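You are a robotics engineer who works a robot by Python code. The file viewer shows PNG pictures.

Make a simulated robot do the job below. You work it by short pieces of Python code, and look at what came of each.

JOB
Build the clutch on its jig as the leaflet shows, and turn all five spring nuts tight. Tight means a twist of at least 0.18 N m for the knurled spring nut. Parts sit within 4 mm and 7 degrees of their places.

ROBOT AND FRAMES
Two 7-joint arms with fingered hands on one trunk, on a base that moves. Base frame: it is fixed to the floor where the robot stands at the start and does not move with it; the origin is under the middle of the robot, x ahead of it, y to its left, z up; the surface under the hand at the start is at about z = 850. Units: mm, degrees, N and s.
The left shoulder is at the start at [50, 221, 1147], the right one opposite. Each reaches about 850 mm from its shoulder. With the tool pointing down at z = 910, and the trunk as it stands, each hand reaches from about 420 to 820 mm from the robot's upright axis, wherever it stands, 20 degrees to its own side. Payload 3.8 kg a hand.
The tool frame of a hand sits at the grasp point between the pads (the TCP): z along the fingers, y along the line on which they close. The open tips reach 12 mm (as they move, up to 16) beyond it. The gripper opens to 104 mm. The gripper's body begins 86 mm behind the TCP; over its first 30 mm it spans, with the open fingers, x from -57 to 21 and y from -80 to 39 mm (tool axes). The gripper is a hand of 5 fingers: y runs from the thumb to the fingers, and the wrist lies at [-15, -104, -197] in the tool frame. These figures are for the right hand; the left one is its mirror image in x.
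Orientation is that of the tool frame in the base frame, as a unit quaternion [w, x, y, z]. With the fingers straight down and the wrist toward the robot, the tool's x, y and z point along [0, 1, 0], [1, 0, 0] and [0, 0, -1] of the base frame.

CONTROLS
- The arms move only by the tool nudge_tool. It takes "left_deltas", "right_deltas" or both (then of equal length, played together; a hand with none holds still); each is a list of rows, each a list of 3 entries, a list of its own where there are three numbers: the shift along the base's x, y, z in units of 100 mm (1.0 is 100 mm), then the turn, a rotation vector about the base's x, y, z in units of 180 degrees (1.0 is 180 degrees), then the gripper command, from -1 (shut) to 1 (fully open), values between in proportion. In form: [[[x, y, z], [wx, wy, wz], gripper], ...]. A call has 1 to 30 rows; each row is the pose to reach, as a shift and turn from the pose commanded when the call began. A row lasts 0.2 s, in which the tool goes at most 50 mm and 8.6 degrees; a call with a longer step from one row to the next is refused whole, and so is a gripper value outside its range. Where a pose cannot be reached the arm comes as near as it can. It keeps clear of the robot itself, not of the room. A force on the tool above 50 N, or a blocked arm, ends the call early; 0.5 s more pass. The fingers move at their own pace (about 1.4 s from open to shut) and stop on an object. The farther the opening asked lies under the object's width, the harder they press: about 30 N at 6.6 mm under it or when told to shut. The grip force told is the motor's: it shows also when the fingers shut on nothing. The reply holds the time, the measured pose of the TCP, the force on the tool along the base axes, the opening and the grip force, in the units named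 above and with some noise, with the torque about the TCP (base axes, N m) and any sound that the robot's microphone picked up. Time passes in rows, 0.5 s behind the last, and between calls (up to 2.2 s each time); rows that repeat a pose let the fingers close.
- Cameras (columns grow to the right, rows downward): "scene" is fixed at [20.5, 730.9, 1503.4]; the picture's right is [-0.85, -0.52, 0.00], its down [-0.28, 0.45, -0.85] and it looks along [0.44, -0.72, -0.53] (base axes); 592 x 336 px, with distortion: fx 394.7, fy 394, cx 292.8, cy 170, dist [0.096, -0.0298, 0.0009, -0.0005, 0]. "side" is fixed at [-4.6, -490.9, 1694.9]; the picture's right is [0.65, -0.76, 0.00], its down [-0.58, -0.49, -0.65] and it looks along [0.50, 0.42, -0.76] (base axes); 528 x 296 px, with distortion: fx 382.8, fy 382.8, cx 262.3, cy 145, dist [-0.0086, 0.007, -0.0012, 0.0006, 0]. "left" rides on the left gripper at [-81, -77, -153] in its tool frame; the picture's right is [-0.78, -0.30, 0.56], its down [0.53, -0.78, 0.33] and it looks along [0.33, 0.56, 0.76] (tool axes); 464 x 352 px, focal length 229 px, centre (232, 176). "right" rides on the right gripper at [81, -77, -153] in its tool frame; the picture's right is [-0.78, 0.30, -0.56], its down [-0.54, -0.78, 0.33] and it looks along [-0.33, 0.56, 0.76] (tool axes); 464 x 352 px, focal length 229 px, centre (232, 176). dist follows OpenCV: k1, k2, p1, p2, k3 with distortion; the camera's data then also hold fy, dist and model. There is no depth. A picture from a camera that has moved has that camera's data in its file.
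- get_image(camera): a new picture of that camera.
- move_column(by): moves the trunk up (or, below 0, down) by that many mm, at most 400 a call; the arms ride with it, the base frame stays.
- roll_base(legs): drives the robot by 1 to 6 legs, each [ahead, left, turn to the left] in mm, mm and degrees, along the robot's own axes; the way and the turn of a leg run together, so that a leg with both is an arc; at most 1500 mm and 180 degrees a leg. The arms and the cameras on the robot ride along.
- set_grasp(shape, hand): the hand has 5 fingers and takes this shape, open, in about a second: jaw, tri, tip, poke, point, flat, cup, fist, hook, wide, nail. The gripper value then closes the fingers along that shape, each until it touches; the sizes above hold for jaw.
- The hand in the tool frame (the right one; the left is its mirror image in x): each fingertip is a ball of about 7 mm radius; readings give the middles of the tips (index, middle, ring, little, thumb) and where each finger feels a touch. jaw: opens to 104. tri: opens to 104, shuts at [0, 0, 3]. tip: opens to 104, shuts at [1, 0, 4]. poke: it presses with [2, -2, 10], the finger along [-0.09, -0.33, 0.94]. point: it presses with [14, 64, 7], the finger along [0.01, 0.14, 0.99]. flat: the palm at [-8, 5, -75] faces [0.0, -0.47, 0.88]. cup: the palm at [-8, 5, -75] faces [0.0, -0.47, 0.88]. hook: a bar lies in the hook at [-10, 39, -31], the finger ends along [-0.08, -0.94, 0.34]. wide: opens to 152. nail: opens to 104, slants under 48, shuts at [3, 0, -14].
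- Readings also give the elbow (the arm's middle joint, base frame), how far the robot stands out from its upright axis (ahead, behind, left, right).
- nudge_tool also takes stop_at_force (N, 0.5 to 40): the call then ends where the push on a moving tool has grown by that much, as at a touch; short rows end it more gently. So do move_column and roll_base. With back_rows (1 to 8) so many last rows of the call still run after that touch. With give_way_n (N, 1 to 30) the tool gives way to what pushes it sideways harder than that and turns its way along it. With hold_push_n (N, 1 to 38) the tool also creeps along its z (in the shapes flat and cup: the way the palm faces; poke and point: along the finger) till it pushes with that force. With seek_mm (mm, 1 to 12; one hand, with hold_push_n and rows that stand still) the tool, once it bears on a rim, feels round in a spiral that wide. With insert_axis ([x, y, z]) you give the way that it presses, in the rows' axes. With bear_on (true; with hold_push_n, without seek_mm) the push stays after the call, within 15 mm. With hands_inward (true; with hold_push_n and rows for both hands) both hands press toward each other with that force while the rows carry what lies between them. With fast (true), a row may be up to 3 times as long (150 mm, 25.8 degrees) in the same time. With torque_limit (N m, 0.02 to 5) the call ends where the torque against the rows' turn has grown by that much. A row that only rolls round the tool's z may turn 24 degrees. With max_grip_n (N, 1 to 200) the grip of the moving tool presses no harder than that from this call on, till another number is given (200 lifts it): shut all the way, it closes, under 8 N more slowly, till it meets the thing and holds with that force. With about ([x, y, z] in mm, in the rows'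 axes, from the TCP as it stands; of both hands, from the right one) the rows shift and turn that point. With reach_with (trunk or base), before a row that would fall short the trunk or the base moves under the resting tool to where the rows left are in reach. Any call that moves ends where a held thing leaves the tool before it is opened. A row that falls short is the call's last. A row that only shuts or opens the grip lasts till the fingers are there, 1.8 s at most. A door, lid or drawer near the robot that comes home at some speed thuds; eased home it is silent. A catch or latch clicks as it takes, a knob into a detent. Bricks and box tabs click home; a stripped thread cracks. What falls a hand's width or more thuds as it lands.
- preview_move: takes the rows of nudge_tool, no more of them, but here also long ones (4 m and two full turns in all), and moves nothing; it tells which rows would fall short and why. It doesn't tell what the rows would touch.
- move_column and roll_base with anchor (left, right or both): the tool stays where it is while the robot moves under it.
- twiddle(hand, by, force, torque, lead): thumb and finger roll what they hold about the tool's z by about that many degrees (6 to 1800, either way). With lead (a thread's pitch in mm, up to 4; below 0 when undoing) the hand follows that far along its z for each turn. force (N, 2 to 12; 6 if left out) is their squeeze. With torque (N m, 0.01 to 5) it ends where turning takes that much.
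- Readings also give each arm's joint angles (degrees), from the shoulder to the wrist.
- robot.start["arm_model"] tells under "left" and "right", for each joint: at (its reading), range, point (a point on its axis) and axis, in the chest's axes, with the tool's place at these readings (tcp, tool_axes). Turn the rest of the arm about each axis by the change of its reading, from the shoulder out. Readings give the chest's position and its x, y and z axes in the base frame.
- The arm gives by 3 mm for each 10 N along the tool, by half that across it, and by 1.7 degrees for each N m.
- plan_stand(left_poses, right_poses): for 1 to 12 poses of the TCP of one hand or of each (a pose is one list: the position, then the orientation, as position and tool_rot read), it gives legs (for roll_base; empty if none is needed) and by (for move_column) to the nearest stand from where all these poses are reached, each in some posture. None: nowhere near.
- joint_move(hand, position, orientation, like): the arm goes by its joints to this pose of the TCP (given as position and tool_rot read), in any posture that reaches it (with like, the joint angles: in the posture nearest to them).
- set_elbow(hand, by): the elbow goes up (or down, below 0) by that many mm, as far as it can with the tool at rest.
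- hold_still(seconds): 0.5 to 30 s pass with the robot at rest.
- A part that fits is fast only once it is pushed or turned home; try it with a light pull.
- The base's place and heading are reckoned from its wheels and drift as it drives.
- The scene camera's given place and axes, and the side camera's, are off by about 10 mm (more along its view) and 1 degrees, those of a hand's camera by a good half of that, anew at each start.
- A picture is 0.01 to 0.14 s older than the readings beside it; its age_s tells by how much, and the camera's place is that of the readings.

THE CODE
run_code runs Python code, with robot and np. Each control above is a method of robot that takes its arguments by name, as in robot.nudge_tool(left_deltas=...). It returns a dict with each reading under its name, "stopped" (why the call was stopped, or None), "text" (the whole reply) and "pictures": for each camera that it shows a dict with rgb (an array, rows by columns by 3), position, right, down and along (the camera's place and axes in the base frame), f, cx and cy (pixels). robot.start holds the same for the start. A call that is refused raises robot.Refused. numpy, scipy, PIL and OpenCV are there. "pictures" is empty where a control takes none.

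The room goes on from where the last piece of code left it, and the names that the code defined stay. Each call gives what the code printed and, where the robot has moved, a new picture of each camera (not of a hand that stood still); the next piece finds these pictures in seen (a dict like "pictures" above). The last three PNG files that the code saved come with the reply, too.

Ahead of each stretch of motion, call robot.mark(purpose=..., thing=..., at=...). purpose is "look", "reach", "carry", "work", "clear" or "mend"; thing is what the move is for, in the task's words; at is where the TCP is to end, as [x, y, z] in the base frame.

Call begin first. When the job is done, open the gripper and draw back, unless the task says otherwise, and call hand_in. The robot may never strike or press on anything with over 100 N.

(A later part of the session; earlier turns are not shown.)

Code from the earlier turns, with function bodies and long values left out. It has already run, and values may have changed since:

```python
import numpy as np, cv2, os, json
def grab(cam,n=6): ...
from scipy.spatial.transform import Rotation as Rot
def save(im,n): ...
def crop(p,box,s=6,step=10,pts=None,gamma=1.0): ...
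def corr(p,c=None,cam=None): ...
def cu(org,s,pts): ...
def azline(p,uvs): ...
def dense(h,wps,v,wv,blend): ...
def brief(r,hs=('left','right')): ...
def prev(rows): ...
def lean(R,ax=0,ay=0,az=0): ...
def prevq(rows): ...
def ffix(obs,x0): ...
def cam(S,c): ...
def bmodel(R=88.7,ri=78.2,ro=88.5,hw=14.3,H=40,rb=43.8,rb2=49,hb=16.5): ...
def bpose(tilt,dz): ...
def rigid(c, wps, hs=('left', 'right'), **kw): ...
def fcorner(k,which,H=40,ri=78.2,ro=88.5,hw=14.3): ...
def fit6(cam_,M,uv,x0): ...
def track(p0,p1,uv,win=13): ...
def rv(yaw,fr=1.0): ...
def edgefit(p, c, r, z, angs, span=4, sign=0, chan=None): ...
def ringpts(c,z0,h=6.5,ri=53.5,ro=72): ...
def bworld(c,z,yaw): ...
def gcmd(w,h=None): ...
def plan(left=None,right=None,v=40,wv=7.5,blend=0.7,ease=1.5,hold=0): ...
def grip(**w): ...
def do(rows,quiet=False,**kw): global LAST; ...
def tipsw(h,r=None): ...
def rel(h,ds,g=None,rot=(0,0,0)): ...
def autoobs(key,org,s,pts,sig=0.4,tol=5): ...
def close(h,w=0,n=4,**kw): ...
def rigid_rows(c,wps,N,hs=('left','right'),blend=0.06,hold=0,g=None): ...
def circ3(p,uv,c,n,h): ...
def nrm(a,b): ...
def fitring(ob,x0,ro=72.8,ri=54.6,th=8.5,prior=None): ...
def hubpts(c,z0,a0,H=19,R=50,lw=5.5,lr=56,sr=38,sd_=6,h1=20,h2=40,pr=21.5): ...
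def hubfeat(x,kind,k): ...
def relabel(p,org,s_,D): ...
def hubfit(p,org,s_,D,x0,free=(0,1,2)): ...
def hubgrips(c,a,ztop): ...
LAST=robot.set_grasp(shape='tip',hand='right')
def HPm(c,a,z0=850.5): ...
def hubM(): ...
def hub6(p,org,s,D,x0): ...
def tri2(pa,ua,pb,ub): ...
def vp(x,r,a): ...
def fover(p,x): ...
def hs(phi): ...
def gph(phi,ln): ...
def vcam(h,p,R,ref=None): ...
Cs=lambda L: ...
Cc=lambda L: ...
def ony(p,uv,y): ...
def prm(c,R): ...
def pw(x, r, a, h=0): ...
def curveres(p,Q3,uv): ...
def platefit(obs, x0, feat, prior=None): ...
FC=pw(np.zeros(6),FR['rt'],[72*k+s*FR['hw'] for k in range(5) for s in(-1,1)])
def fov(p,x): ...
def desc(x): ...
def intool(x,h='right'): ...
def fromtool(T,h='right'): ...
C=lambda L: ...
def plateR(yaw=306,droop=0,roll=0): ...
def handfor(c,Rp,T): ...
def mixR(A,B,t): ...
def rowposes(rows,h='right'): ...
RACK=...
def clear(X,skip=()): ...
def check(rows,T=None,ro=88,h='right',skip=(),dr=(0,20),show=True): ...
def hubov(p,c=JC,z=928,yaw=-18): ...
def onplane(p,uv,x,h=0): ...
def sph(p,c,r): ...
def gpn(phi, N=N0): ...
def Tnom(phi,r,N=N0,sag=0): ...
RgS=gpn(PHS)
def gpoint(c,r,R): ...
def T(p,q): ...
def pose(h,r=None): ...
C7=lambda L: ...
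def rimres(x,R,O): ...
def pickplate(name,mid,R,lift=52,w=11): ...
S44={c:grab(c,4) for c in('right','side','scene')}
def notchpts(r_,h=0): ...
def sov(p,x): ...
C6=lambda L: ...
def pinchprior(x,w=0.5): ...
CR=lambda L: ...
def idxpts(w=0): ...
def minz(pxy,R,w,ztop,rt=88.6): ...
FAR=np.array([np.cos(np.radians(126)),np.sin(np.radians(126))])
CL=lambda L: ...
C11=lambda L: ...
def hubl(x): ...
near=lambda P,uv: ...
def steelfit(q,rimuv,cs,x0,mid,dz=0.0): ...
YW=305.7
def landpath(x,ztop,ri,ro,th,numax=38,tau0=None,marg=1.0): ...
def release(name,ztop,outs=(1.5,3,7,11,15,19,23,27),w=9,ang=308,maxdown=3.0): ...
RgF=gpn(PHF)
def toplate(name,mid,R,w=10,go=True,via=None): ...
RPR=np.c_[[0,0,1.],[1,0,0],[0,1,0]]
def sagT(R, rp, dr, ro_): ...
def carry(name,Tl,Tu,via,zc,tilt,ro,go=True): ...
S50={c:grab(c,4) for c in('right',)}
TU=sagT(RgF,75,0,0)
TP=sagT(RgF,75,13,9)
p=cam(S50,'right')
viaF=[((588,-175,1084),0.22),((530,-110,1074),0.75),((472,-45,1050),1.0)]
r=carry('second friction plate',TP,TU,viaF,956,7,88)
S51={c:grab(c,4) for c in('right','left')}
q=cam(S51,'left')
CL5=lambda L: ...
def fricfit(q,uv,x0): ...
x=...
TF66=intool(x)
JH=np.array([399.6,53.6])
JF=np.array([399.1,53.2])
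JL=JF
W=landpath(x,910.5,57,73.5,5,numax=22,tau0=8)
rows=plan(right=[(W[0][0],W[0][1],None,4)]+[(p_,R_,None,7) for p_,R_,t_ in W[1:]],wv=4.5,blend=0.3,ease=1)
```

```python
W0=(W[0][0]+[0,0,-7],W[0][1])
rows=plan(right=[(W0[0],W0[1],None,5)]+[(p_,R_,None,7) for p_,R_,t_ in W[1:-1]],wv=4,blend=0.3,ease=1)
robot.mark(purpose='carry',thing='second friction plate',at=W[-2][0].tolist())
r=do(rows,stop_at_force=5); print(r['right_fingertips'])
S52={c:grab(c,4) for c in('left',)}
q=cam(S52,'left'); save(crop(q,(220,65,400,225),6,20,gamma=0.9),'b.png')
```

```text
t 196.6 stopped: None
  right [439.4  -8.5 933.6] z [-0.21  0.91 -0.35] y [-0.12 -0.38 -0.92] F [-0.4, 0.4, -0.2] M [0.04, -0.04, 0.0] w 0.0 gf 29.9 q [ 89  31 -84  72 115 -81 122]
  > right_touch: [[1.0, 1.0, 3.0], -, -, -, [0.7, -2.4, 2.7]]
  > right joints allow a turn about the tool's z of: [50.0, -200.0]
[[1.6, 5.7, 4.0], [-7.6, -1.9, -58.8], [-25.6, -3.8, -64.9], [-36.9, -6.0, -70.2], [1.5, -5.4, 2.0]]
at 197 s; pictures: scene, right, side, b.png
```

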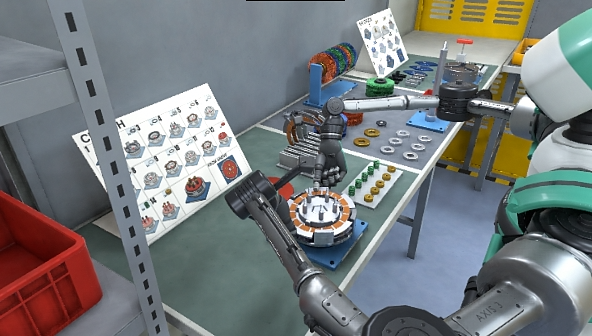

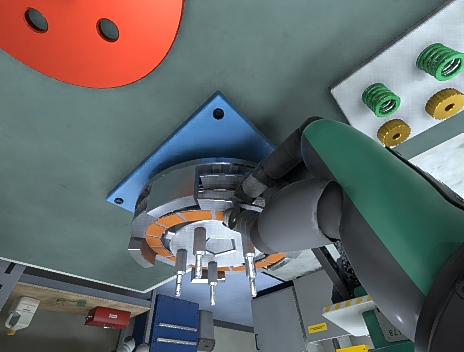

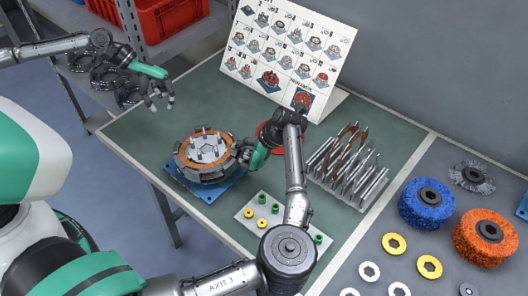

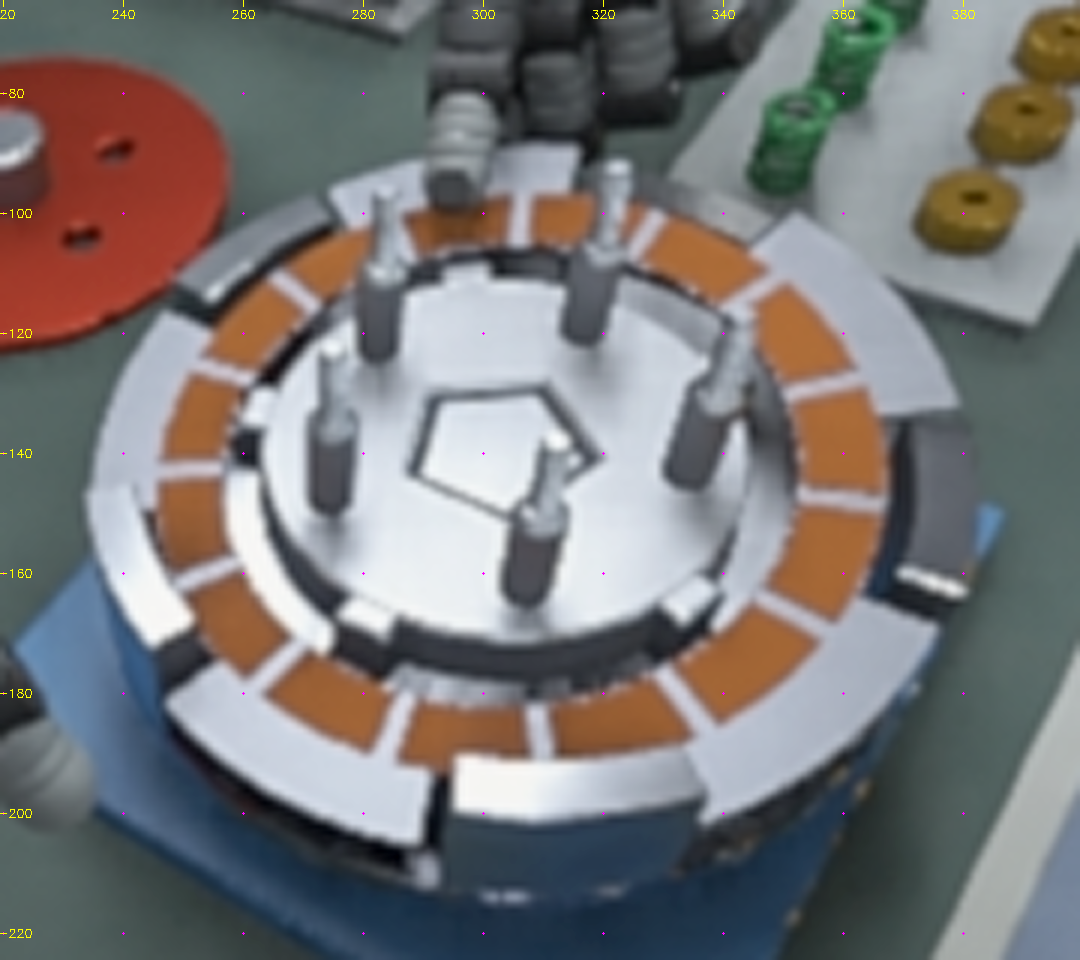

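```python
r=release('second friction plate',910.3,outs=(1.5,3,8,13,18,23,28,32))
S53={c:grab(c,4) for c in('left',)}
q=cam(S53,'left'); save(crop(q,(220,65,400,225),5,20,gamma=0.9),'b.png')
if max(abs(np.array(r['right_force'])))<3:
    r=toplate('second steel plate',[607.6,-317.8,993.8],RgS,w=8,via=[((480,-120,1060),0.48),((545,-270,1075),0.9)])
    S54={c:grab(c,4) for c in('right',)}
    p=cam(S54,'right'); xs=prm([607.5,-316.4,929.7],RPR); save(crop(p,(100,190,300,330),6,20,gamma=0.8,pts=sov(p,xs)),'a.png')
```

```text
[[0.9, -1.2, 2.0], [1.8, -2.4, 2.2], [4.9, -6.3, 0.4], [8.0, -10.2, -2.6], [11.1, -14.2, -5.6], [14.2, -18.1, -8.6], [17.2, -22.1, -11.6], [19.7, -25.2, -14.6]]
t 198.6 stopped: None
  right [459.  -33.4 918.9] z [-0.21  0.91 -0.34] y [-0.12 -0.38 -0.92] F [0.0, -0.6, -0.3] M [0.01, 0.02, 0.0] w 9.0 gf 0.0 q [ 88  30 -83  66 115 -83 117]
  > right joints allow a turn about the tool's z of: [30.0, -180.0]
{('hand', 'basket'): (5, 0, 14), ('hand', 'S1'): (20, 15, 14), ('hand', 'S2'): (12, 15, 14), ('hand', 'F4'): (30, 15, 11)}
[16] ['every row is in reach']
t 202.2 stopped: None
  right [ 596.  -317.6 1025.9] z [ 0.31 -0.18 -0.93] y [-0.25 -0.96  0.1 ] F [-0.2, -0.7, -0.5] M [0.01, -0.04, 0.0] w 9.1 gf 0.1 q [ 112   16 -115   42   69  -98  131]
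  > right joints allow a turn about the tool's z of: [10.0, -120.0]
at 202 s; pictures: scene, right, side, b.png, a.png
```

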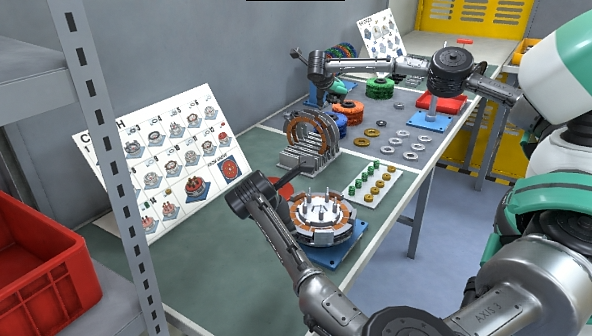

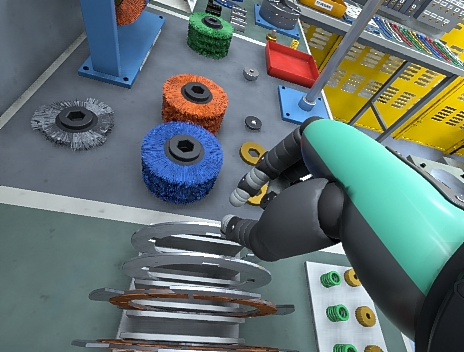

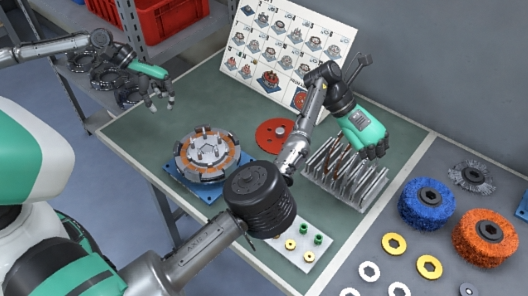

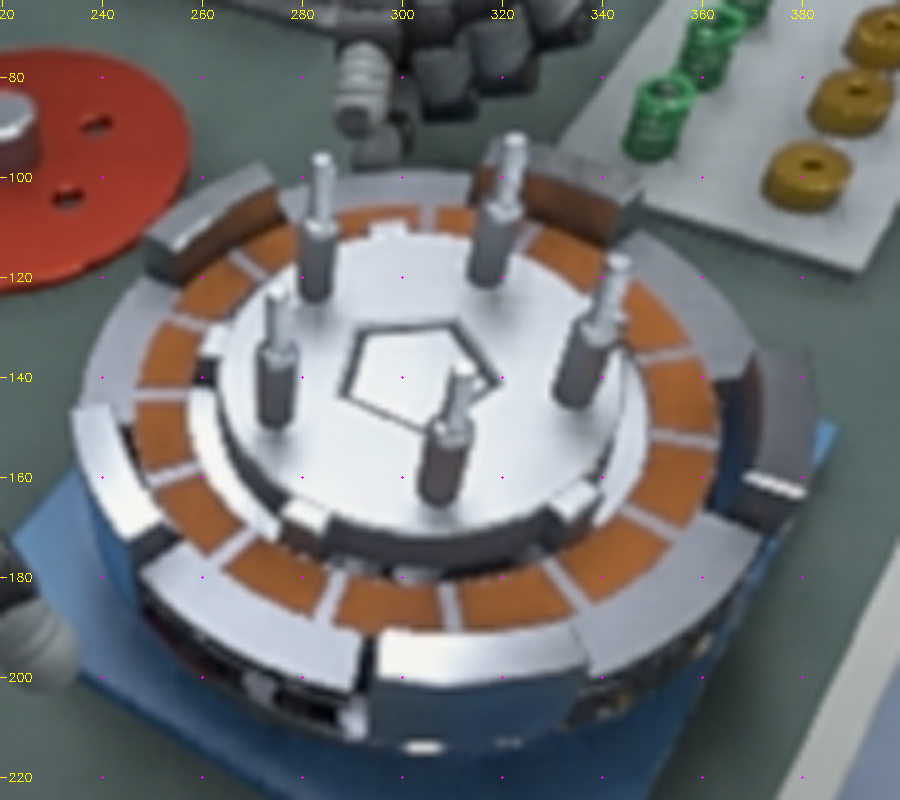

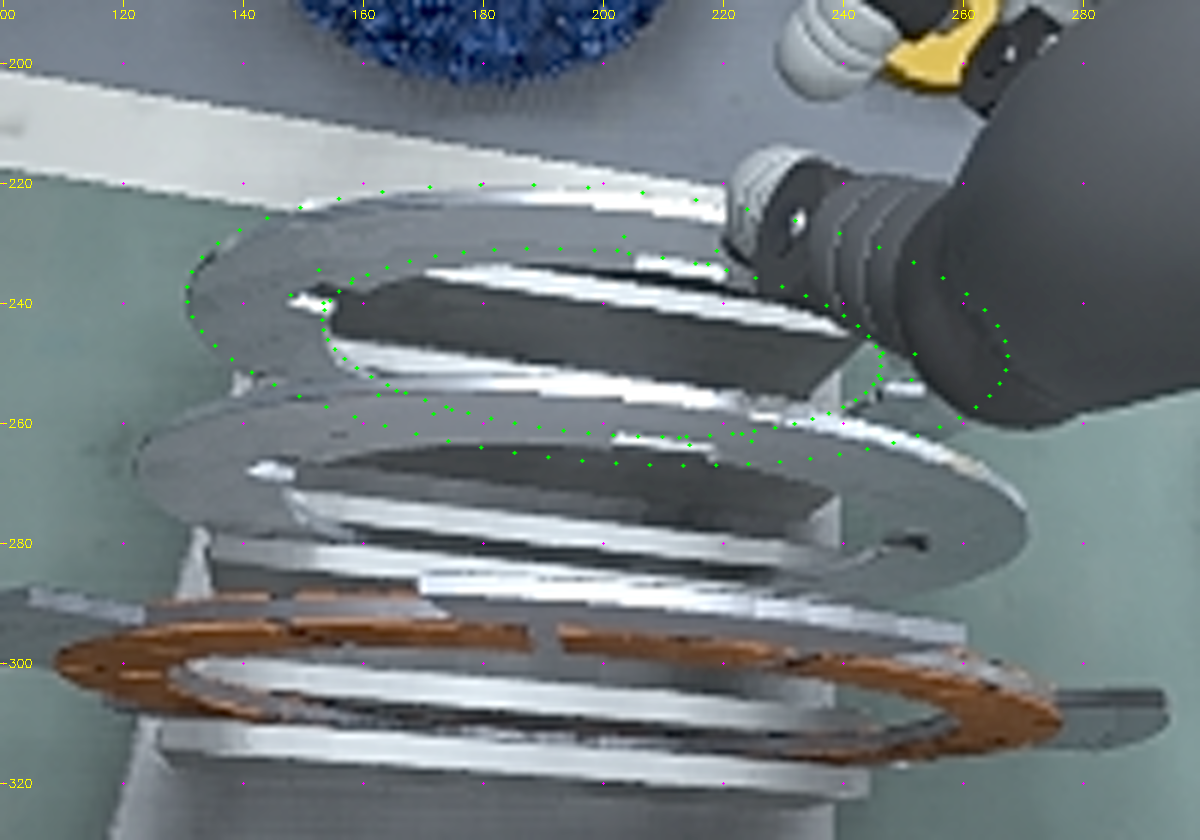

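```python
def pickplate(name,mid,R,lift=52,w=11):
    g=np.array(mid,float)-R@[0.8,0,3.4]; p0=pose('right')[0]
    robot.mark(purpose='reach',thing=name,at=g.tolist())
    r=do(plan(right=[(g+[-2,0,17],R,w,12),(g,R,w,10)],ease=1),stop_at_force=5)
    e=np.array(mid)-tipsw('right')[[0,4]].mean(0); print('err',np.round(e,1))
    if np.linalg.norm(e)>3.5: return False
    r=close('right',0,3); print(r['right_fingertips'])
    if not(r['right_grasp_force']>25): return False
    p0,R0=pose('right'); robot.mark(purpose='carry',thing=name,at=(p0+[0,0,lift]).tolist())
    r=do(plan(right=[(p0+[0,0,lift],None,0,16)],ease=1)); print(r['right_fingertips']); return True
ok=pickplate('second steel plate',[607.6,-315.6,995.3],RgS,50,w=8); del RACK['S2']
S55={c:grab(c,4) for c in('right',)}
TU=sagT(RgS,62.5,0,0); TP=sagT(RgS,62.5,22,1); p=cam(S55,'right'); save(crop(p,(130,170,330,300),6,20,gamma=0.8,pts=sov(p,fromtool(TU))),'a.png')
print(np.round(TP[0],1),np.round(TP[1],2))
JL=JH; viaS=[((545,-320,1066),0),((468,-315,1094),0.10),((444,-195,1088),0.58),((440,-70,1052),0.97)]
rows=carry('second steel plate',TP,TU,viaS,957,12,74,go=False)
```

```text
t 203.8 stopped: None
  right [ 606.7 -316.5  998.7] z [ 0.31 -0.17 -0.94] y [-0.24 -0.97  0.09] F [-1.1, 0.1, 0.0] M [-0.02, 0.02, -0.03] w 9.1 gf 0.0 q [ 108   13 -114   36   68  -95  129]
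  > right joints allow a turn about the tool's z of: [0.0, -120.0]
err [-0.7  1.1  0. ]
t 205.7 stopped: None
  right [ 607.9 -314.4  999.2] z [ 0.31 -0.17 -0.94] y [-0.24 -0.97  0.09] F [0.0, -0.3, 0.0] M [-0.01, -0.02, -0.02] w 0.0 gf 30.1 q [ 108   13 -114   36   68  -96  129]
  > left_mean force: [0.05, 0.08, 0.07]
  > right_mean force: [0.1, 0.03, 0.13]
  > right_touch: [[1.2, 0.5, 3.8], -, -, -, [0.9, -0.4, 3.1]]
  > right joints allow a turn about the tool's z of: [0.0, -120.0]
[[1.4, 4.1, 3.8], [-9.1, -2.7, -58.8], [-24.8, -5.2, -65.2], [-37.2, -5.7, -70.2], [-1.0, -6.7, 2.0]]
t 207.2 stopped: None
  right [ 607.  -315.  1049.4] z [ 0.3  -0.16 -0.94] y [-0.25 -0.97  0.09] F [-0.2, -0.1, -1.8] M [-0.01, 0.01, 0.02] w 0.0 gf 29.9 q [ 111   11 -114   31   69  -98  124]
  > right_touch: [[1.4, 1.1, 2.6], -, -, -, [-2.0, -1.3, 1.6]]
  > right joints allow a turn about the tool's z of: [0.0, -180.0]
[[1.4, 4.1, 3.8], [-9.1, -1.8, -57.2], [-25.2, -4.0, -64.8], [-37.4, -5.8, -70.9], [-3.1, -5.2, 2.3]]
[-14.3  17.   61.1] [[ 0.24  0.91 -0.33]
 [-0.27 -0.26 -0.93]
 [-0.93  0.31  0.19]]
{('plate', 'S1'): (10, 4, 0), ('plate', 'rack'): (14, 0, 0), ('plate', 'F4'): (15, 5, 0), ('plate', 'F3'): (23, 6, 0)}
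{('plate', 'F4'): (18, 2, 4), ('plate', 'F3'): (24, 3, 4), ('plate', 'studs'): (25, 11, 4)}
[26] ['every row is in reach']
at 207 s; pictures: scene, right, side, a.png
```

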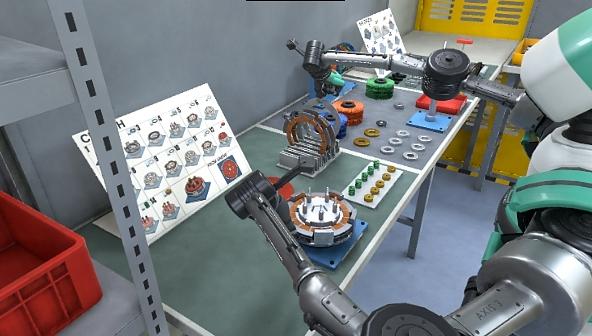

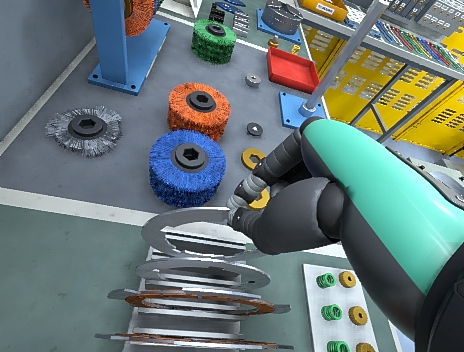

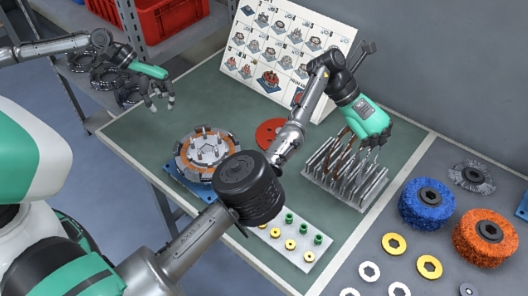

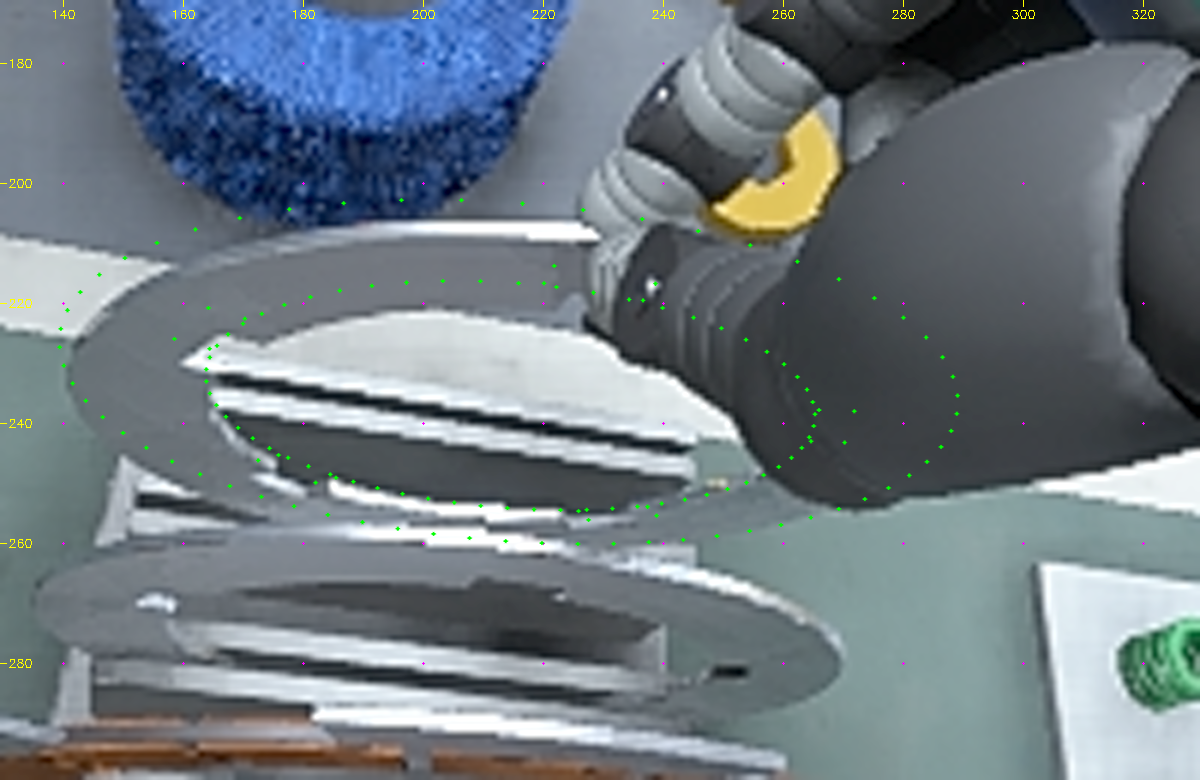

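```python
p=cam(S55,'right'); mid=tipsw('right')[[0,4]].mean(0)
obs=[(p,(73.3,0),C6([(200,255),(300,236),(450,228),(590,233)])),(p,(73.3,1),C6([(65,372),(100,425),(160,473),(270,518),(640,540),(800,515)])),(p,(50.8,1),C6([(210,405),(400,507),(520,520),(680,505),(330,320),(430,311)])),(p,'c',C6([(205,360),(282,486)]))]
x,res=platefit(obs,fromtool(TU),notchpts(53.7),prior=pinchprior); print(desc(x),res)
Rp=Rot.from_rotvec(x[3:]).as_matrix(); print('tips in plate',np.round((tipsw('right')[[0,4]]-x[:3])@Rp,1)); print('touch',np.round((np.array([LAST['right_touch'][0],LAST['right_touch'][4]],float)@pose('right')[1].T+pose('right')[0]-x[:3])@Rp,1))
save(np.vstack([crop(cam(S44,'right'),(200,180,280,235),10,20,gamma=0.8),crop(p,(200,180,280,235),10,20,gamma=0.8,pts=sov(p,x))]),'a.png')
sc=grab('scene',6); s5=corr(dict(sc,cam='scene')); save(np.hstack([crop(cam(S44,'scene'),(295,80,355,140),10,20,gamma=0.8),crop(s5,(290,80,350,140),10,20,gamma=0.8,pts=sov(s5,x))]),'b.png')
```

```text
c [ 606.  -315.7  975.7] rel [ 207.2 -368. ] yaw 338.0 droop 88.5 roll -1.4 n [-0.03  1.    0.01] [ 0.9  0.2 -0.5 -0.2  1.  -0.8 -0.   0.6 -1.  -0.5  0.4  0.2  0.4  0.1  0.1 -0.7 -0.8  1.3 -0.6 -2.2 -0.2  0. ]
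tips in plate [[71.   0.6 -3.5]
 [70.  -1.4  6.7]]
touch [[71.9  1.  -0.4]
 [71.4 -1.7  2.8]]
at 207 s; pictures: a.png, b.png
```

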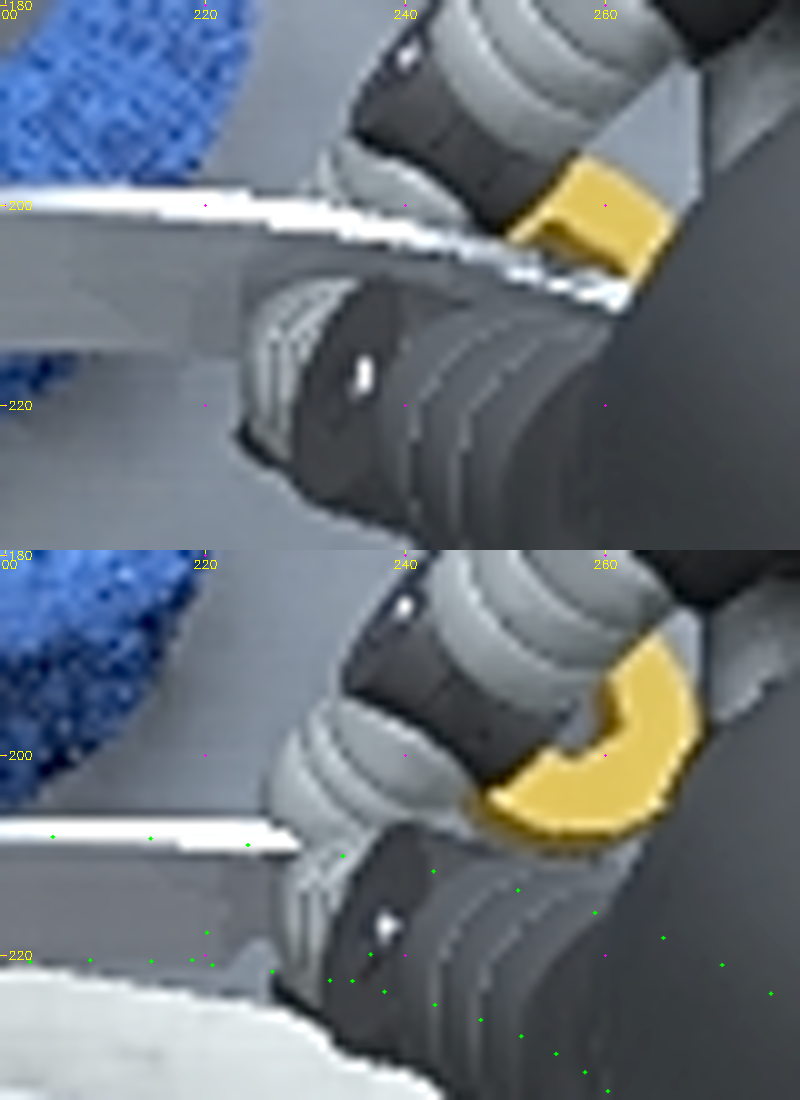

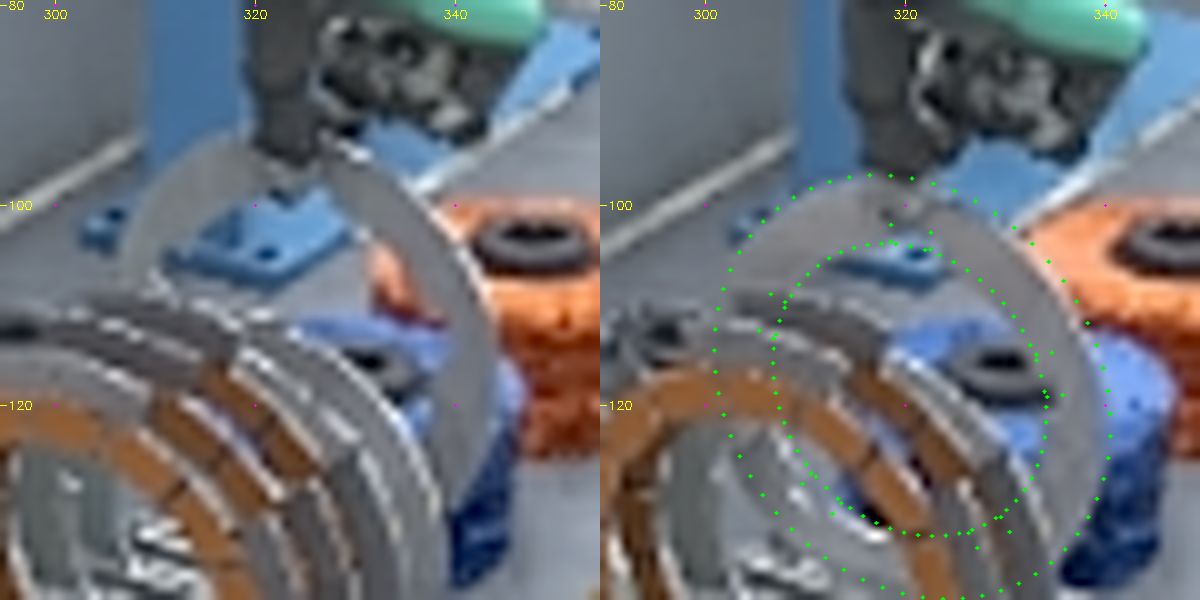

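```python
p0,R0=pose('right')
robot.mark(purpose='mend',thing='second steel plate',at=(p0+[0,0,-47]).tolist())
r=do(rel('right',[[0.6,-0.3,-z] for z in(3,7,13,22,32,41,45,48)]),stop_at_force=3.5); print(r['right_fingertips'])
S56={c:grab(c,4) for c in('right',)}
p=cam(S56,'right'); xs=prm([607.5,-315.6,929.7],RPR); save(crop(p,(130,170,330,300),6,20,gamma=0.8,pts=sov(p,xs)),'a.png')
```

```text
t 209.9 stopped: stopped in row 8 (right hand): the force on the tool changed by as much as was asked; the commanded pose now lies on the row's line, as far along as the tool got
  right [ 606.  -314.7 1007.2] z [ 0.3  -0.16 -0.94] y [-0.25 -0.97  0.09] F [-0.2, 0.0, -0.5] M [0.0, 0.0, -0.01] w 0.0 gf 30.3 q [ 108   13 -113   35   67  -96  128]
  > right_touch: [[1.2, 1.3, 2.7], -, -, -, [0.4, -0.9, 2.2]]
  > right joints allow a turn about the tool's z of: [0.0, -120.0]
  > stopped in row 8 (right hand): the force on the tool changed by as much as was asked; the commanded pose now lies on the row's line, as far along as the tool got
[[2.0, 6.5, 3.4], [-9.1, -1.8, -57.2], [-25.2, -4.0, -64.8], [-37.4, -5.8, -70.9], [-0.7, -5.4, 2.5]]
at 210 s; pictures: scene, right, side, a.png
```

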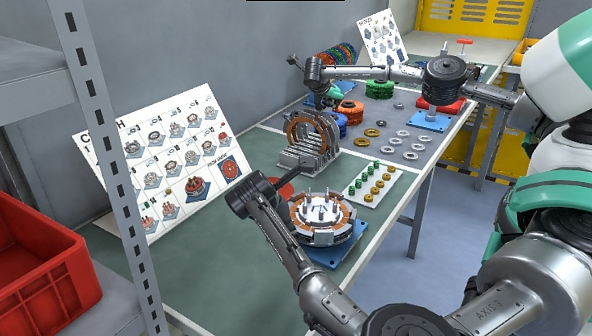

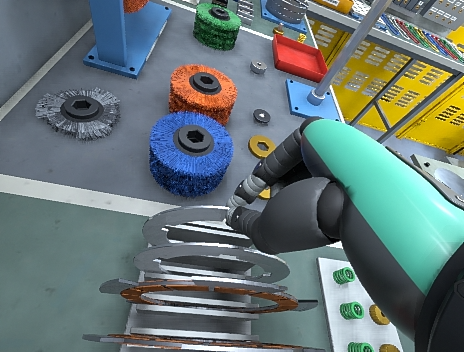

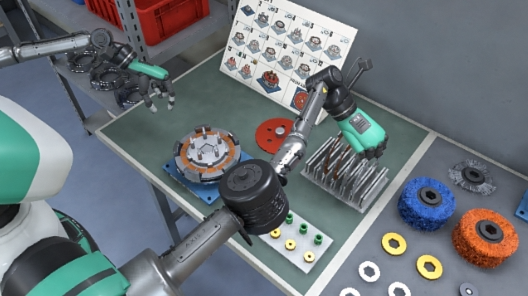

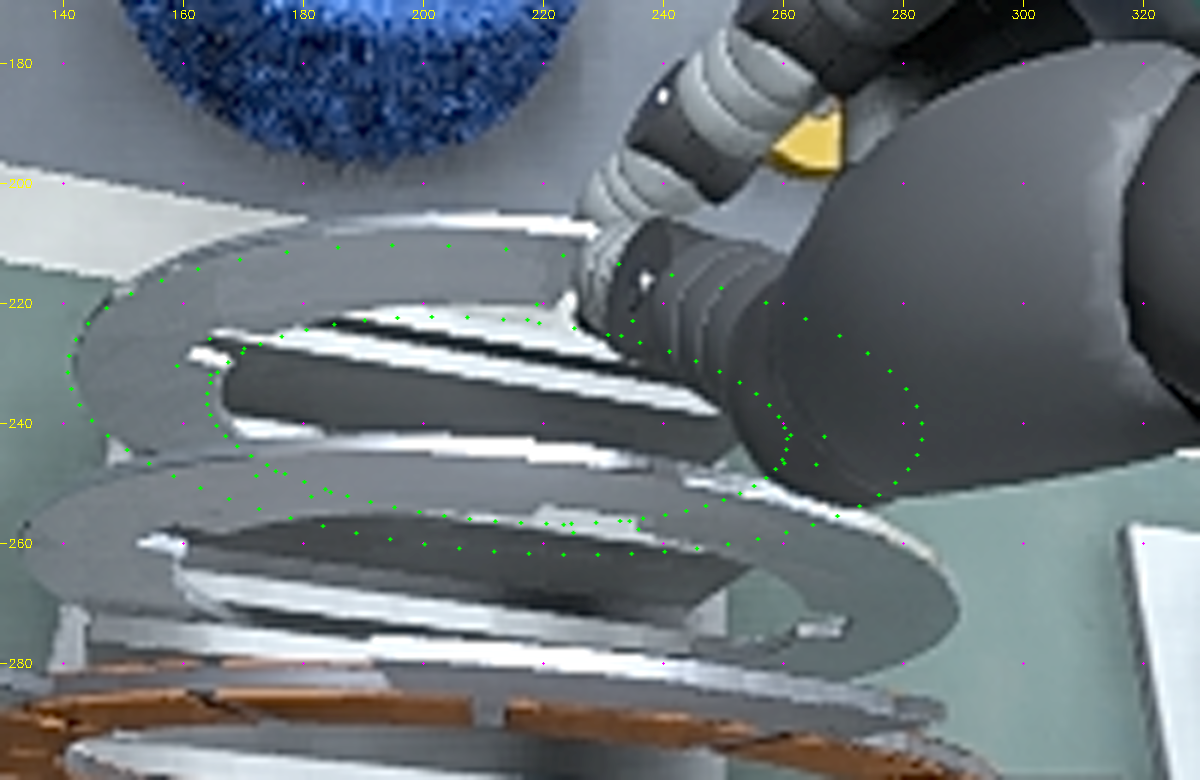

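```python
p0,R0=pose('right')
robot.mark(purpose='mend',thing='second steel plate',at=(p0+[1,-0.5,-12]).tolist())
r=do(rel('right',[[0,0,-1],[0,0,-2],[0.5,-0.3,-6],[1,-0.5,-10],[1,-0.5,-12]],g=8)); print(np.round(tipsw('right')[[0,4]].mean(0),1))
r=close('right',0,3); print(r['right_fingertips'],np.round(tipsw('right')[[0,4]].mean(0),1))
S57={c:grab(c,3) for c in('right',)}
p0,R0=pose('right'); robot.mark(purpose='carry',thing='second steel plate',at=(p0+[0,0,50]).tolist())
r=do(plan(right=[(p0+[0,0,50],None,0,16)],ease=1)); print(r['right_fingertips'])
S58={c:grab(c,4) for c in('right',)}
TU=sagT(RgS,61,0,0); p=cam(S58,'right'); save(np.vstack([crop(cam(S57,'right'),(130,180,330,270),6,20,gamma=0.8),crop(p,(130,180,330,270),6,20,gamma=0.8,pts=sov(p,fromtool(TU)))]),'a.png')
```

```text
t 212.2 stopped: None
  right [ 605.7 -315.9  995.2] z [ 0.3  -0.16 -0.94] y [-0.24 -0.97  0.09] F [0.2, 0.0, 0.7] M [0.02, 0.0, 0.0] w 7.4 gf 0.0 q [ 107   13 -113   34   67  -95  129]
  > right_touch: [-, -, -, -, [-2.8, -28.6, -13.9]]
  > right joints allow a turn about the tool's z of: [0.0, -120.0]
[ 607.6 -316.5  991.9]
t 213.5 stopped: None
  right [ 607.9 -315.4  995.5] z [ 0.3  -0.16 -0.94] y [-0.24 -0.97  0.09] F [0.6, 2.6, -0.3] M [0.03, -0.01, -0.01] w 0.0 gf 29.9 q [ 106   13 -113   34   67  -95  129]
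  > left_mean force: [0.01, 0.03, -0.09]
  > right_mean force: [0.4, 0.77, -0.04]
  > right_touch: [[0.8, 1.6, 2.6], -, -, -, [0.0, -1.4, 2.8]]
  > right joints allow a turn about the tool's z of: [0.0, -120.0]
[[2.0, 4.5, 4.2], [-7.9, -4.2, -54.0], [-24.8, -7.1, -61.9], [-36.8, -8.1, -67.1], [-0.4, -4.9, 2.4]] [ 609.7 -315.9  992.7]
t 215.1 stopped: None
  right [ 608.3 -315.6 1045. ] z [ 0.3  -0.16 -0.94] y [-0.24 -0.97  0.09] F [-0.5, -0.5, -2.7] M [-0.01, 0.02, 0.0] w 0.0 gf 29.8 q [ 110   11 -111   31   66  -98  124]
  > right_touch: [[0.4, 1.8, 2.8], -, -, -, [-1.0, -0.6, 3.6]]
  > right joints allow a turn about the tool's z of: [0.0, -180.0]
[[2.3, 5.8, 4.0], [-7.9, -1.7, -58.1], [-24.8, -3.6, -64.9], [-37.9, -5.3, -71.3], [-2.1, -3.6, 2.5]]
at 215 s; pictures: scene, right, side, a.png
```

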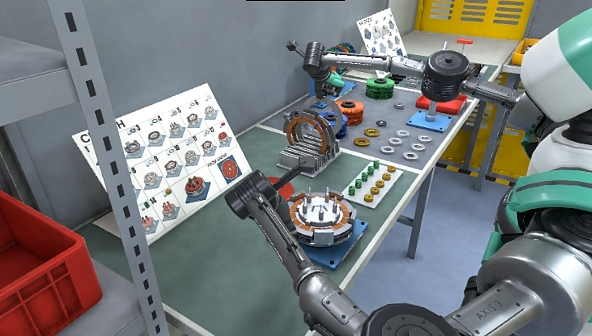

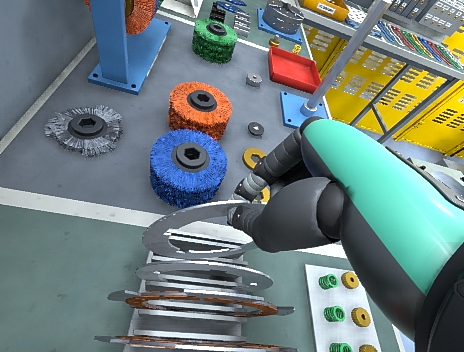

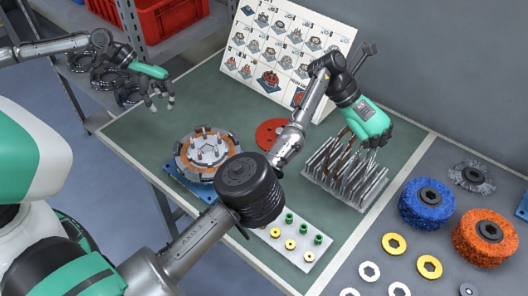

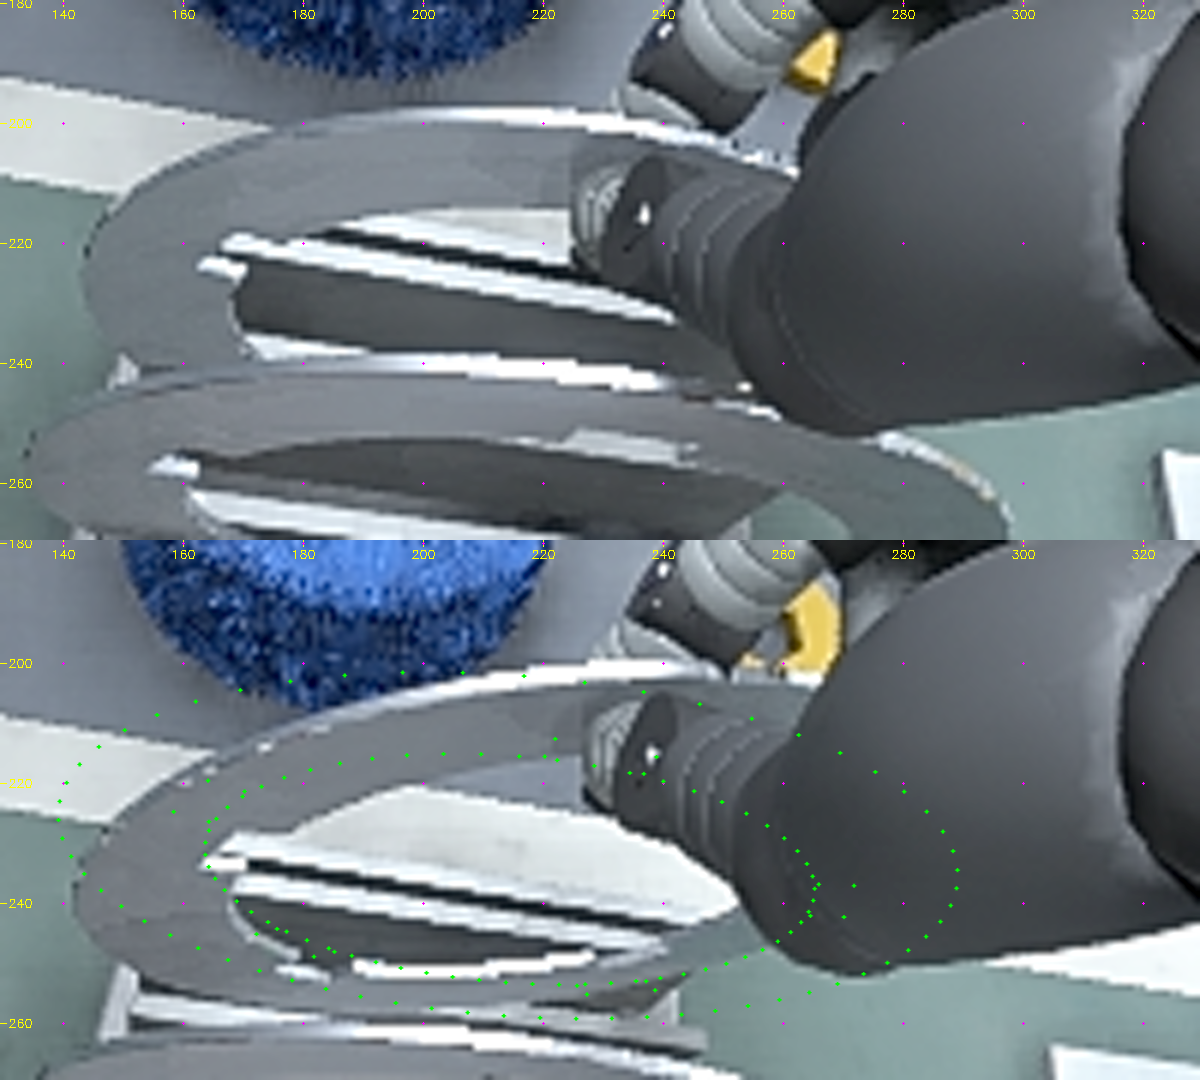

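```python
p=cam(S58,'right'); mid=tipsw('right')[[0,4]].mean(0); C6b=lambda L:cu((130,180),6,np.array(L)-[0,540])
obs=[(p,(73.3,0),C6b([(270,746),(400,697),(530,675),(660,667),(800,678)])),(p,(73.3,1),C6b([(73,885),(110,948),(200,988),(330,1008),(480,1008),(640,990)])),(p,(50.8,1),C6b([(228,905),(400,975),(520,973),(680,940),(330,815),(400,788)])),(p,'c',C6b([(224,863),(303,973)]))]
x,res=platefit(obs,fromtool(sagT(RgS,61,0,10)),notchpts(53.7),prior=pinchprior); print(desc(x),res)
Rp=Rot.from_rotvec(x[3:]).as_matrix(); print('tips in plate',np.round((tipsw('right')[[0,4]]-x[:3])@Rp,1)); TU=intool(x); print(np.round(TU[0],1),np.round(TU[1],2))
S59={c:grab(c,4) for c in('right',)}
save(np.vstack([crop(p,(130,180,330,270),6,20,gamma=0.8,pts=sov(p,x)),crop(cam(S59,'right'),(130,180,330,270),6,20,gamma=0.8,pts=sov(p,x))]),'a.png')
```

```text
c [ 605.3 -316.6  983.5] rel [ 206.5 -368.9] yaw 354.8 droop 85.9 roll -3.9 n [-0.19  0.98  0.02] [-1.6  0.3  0.5  0.6  0.4  0.  -1.2 -0.8 -0.3  0.2  1.2 -0.4 -0.3  0.1  0.1 -0.7 -0.3  2.4 -3.8 10.   0.3 -0.2 -0.2]
tips in plate [[59.2 -0.4 -5.4]
 [58.1 -0.5  5.1]]
[-23.   -3.8  57. ] [[ 0.4   0.84 -0.37]
 [ 0.08 -0.43 -0.9 ]
 [-0.91  0.33 -0.24]]
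at 215 s; pictures: a.png
```

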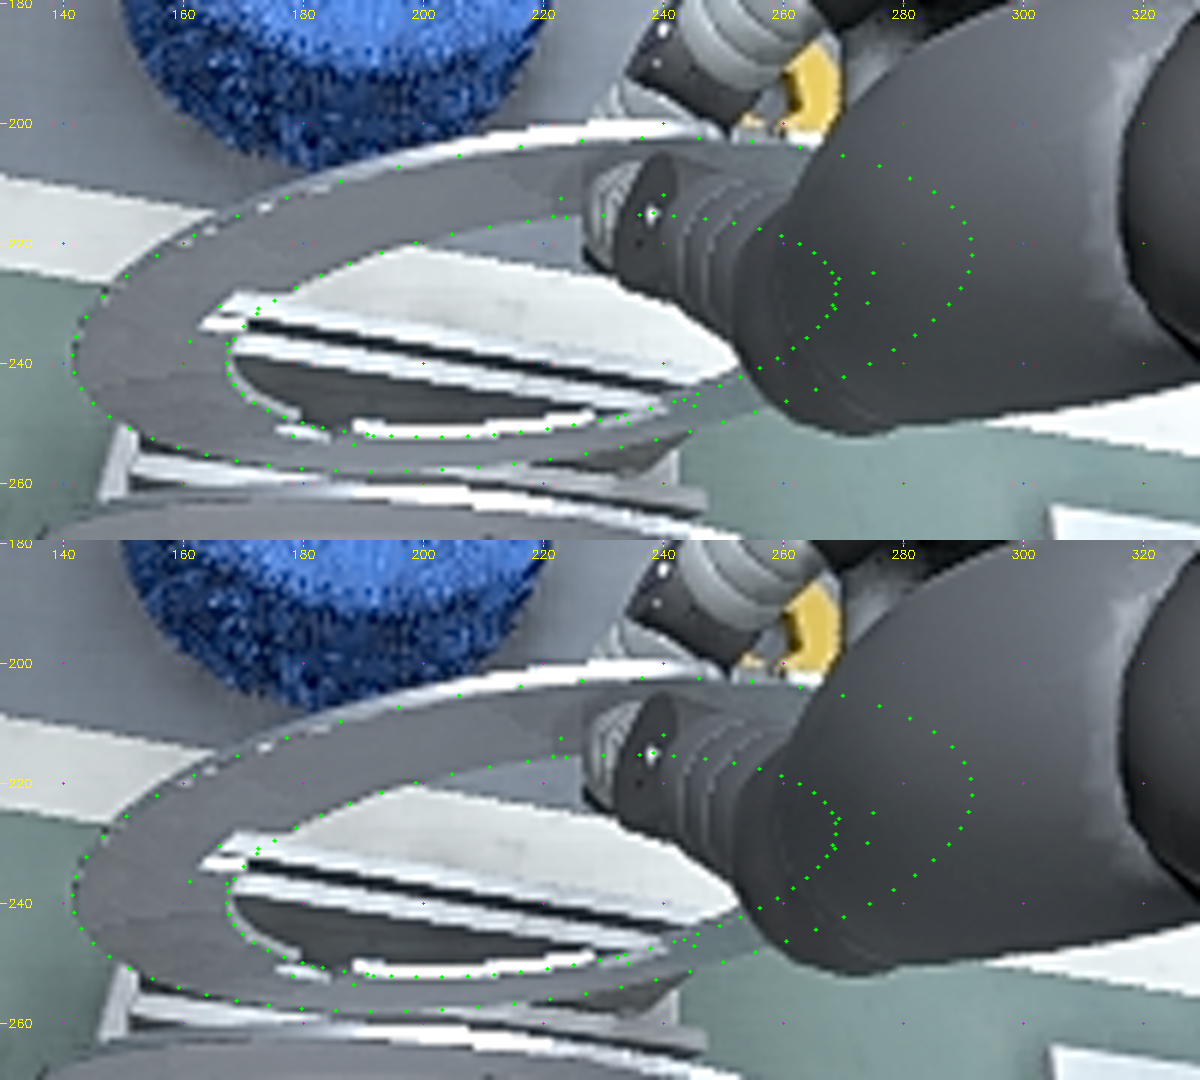

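```python
def sag2(Tu,dr,ro_):
    m=np.array([0.4,0,2.8]); Q=Tu[1]@(Rot.from_euler('y',-dr,degrees=True)*Rot.from_euler('x',ro_,degrees=True)).as_matrix()@Tu[1].T
    return m+Q@(Tu[0]-m),Q@Tu[1]
TU=(TU[0]+[0,-0.0,1.0],TU[1]@Rot.from_euler('z',2,degrees=True).as_matrix()); TP=sag2(TU,22,-1); print(np.round(TP[0],1),np.round(TP[1],2))
viaS=[((545,-324,1066),0),((464,-320,1094),0.08),((440,-195,1088),0.56),((440,-70,1052),0.97)]
rows=carry('second steel plate',TP,TU,viaS,964,12,74,go=False)
```

```text
[-12.8  16.6  59. ] [[ 0.26  0.83 -0.49]
 [-0.28 -0.42 -0.87]
 [-0.92  0.36  0.12]]
{('plate', 'S1'): (13, 4, 0), ('plate', 'rack'): (12, 0, 0), ('plate', 'F4'): (22, 5, 0)}
{('plate', 'F4'): (22, 2, 4), ('plate', 'F3'): (28, 3, 4), ('plate', 'studs'): (24, 11, 4)}
[26] ['every row is in reach']
at 215 s; pictures: scene, side
```

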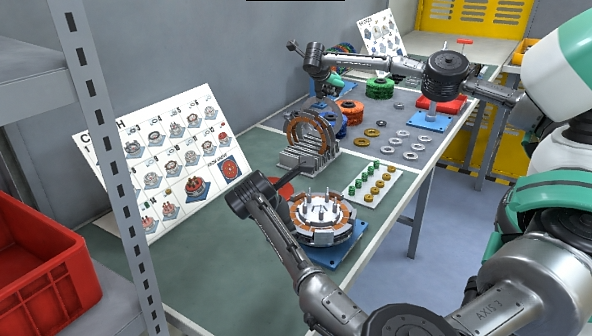

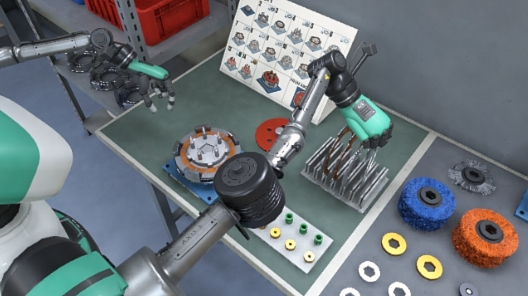

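```python
w=check(rows)
assert all(v[0]>5 for k,v in w.items() if k[1] not in('basket','studs'))
r=carry('second steel plate',TP,TU,viaS,964,12,74); print(r['right_fingertips'])
S60={c:grab(c,4) for c in('right','left')}
x=fromtool(TP); print(desc(x))
q=cam(S60,'left'); save(crop(q,(220,45,400,205),7,20,gamma=1.1),'b.png')
```

```text
{('hand', 'studs'): (5, 24, 13), ('hand', 'basket'): (12, 25, 6)}
{('plate', 'S1'): (13, 4, 0), ('plate', 'rack'): (12, 0, 0), ('plate', 'F4'): (22, 5, 0)}
{('plate', 'F4'): (22, 2, 4), ('plate', 'F3'): (28, 3, 4), ('plate', 'studs'): (24, 11, 4)}
[26] ['every row is in reach']
t 220.8 stopped: None
  right [431.2   2.1 977.8] z [-0.25  0.97 -0.08] y [-0.39 -0.17 -0.9 ] F [-0.3, -0.7, -2.1] M [-0.1, -0.03, 0.0] w 0.0 gf 30.4 q [ 90  28 -86  62 136 -88 120]
  > right_touch: [[0.9, 0.2, 3.8], -, -, -, [0.6, -1.9, 1.9]]
  > right joints allow a turn about the tool's z of: [30.0, -210.0]
[[1.6, 3.4, 2.5], [-7.9, -1.7, -58.1], [-25.9, -3.7, -66.0], [-37.9, -5.3, -71.3], [-1.3, -6.0, 2.8]]
c [398.8  53.7 963.4] rel [0.  1.4] yaw 305.5 droop 12.5 roll -0.1 n [-0.12  0.18  0.98]
at 221 s; pictures: scene, right, side, b.png
```

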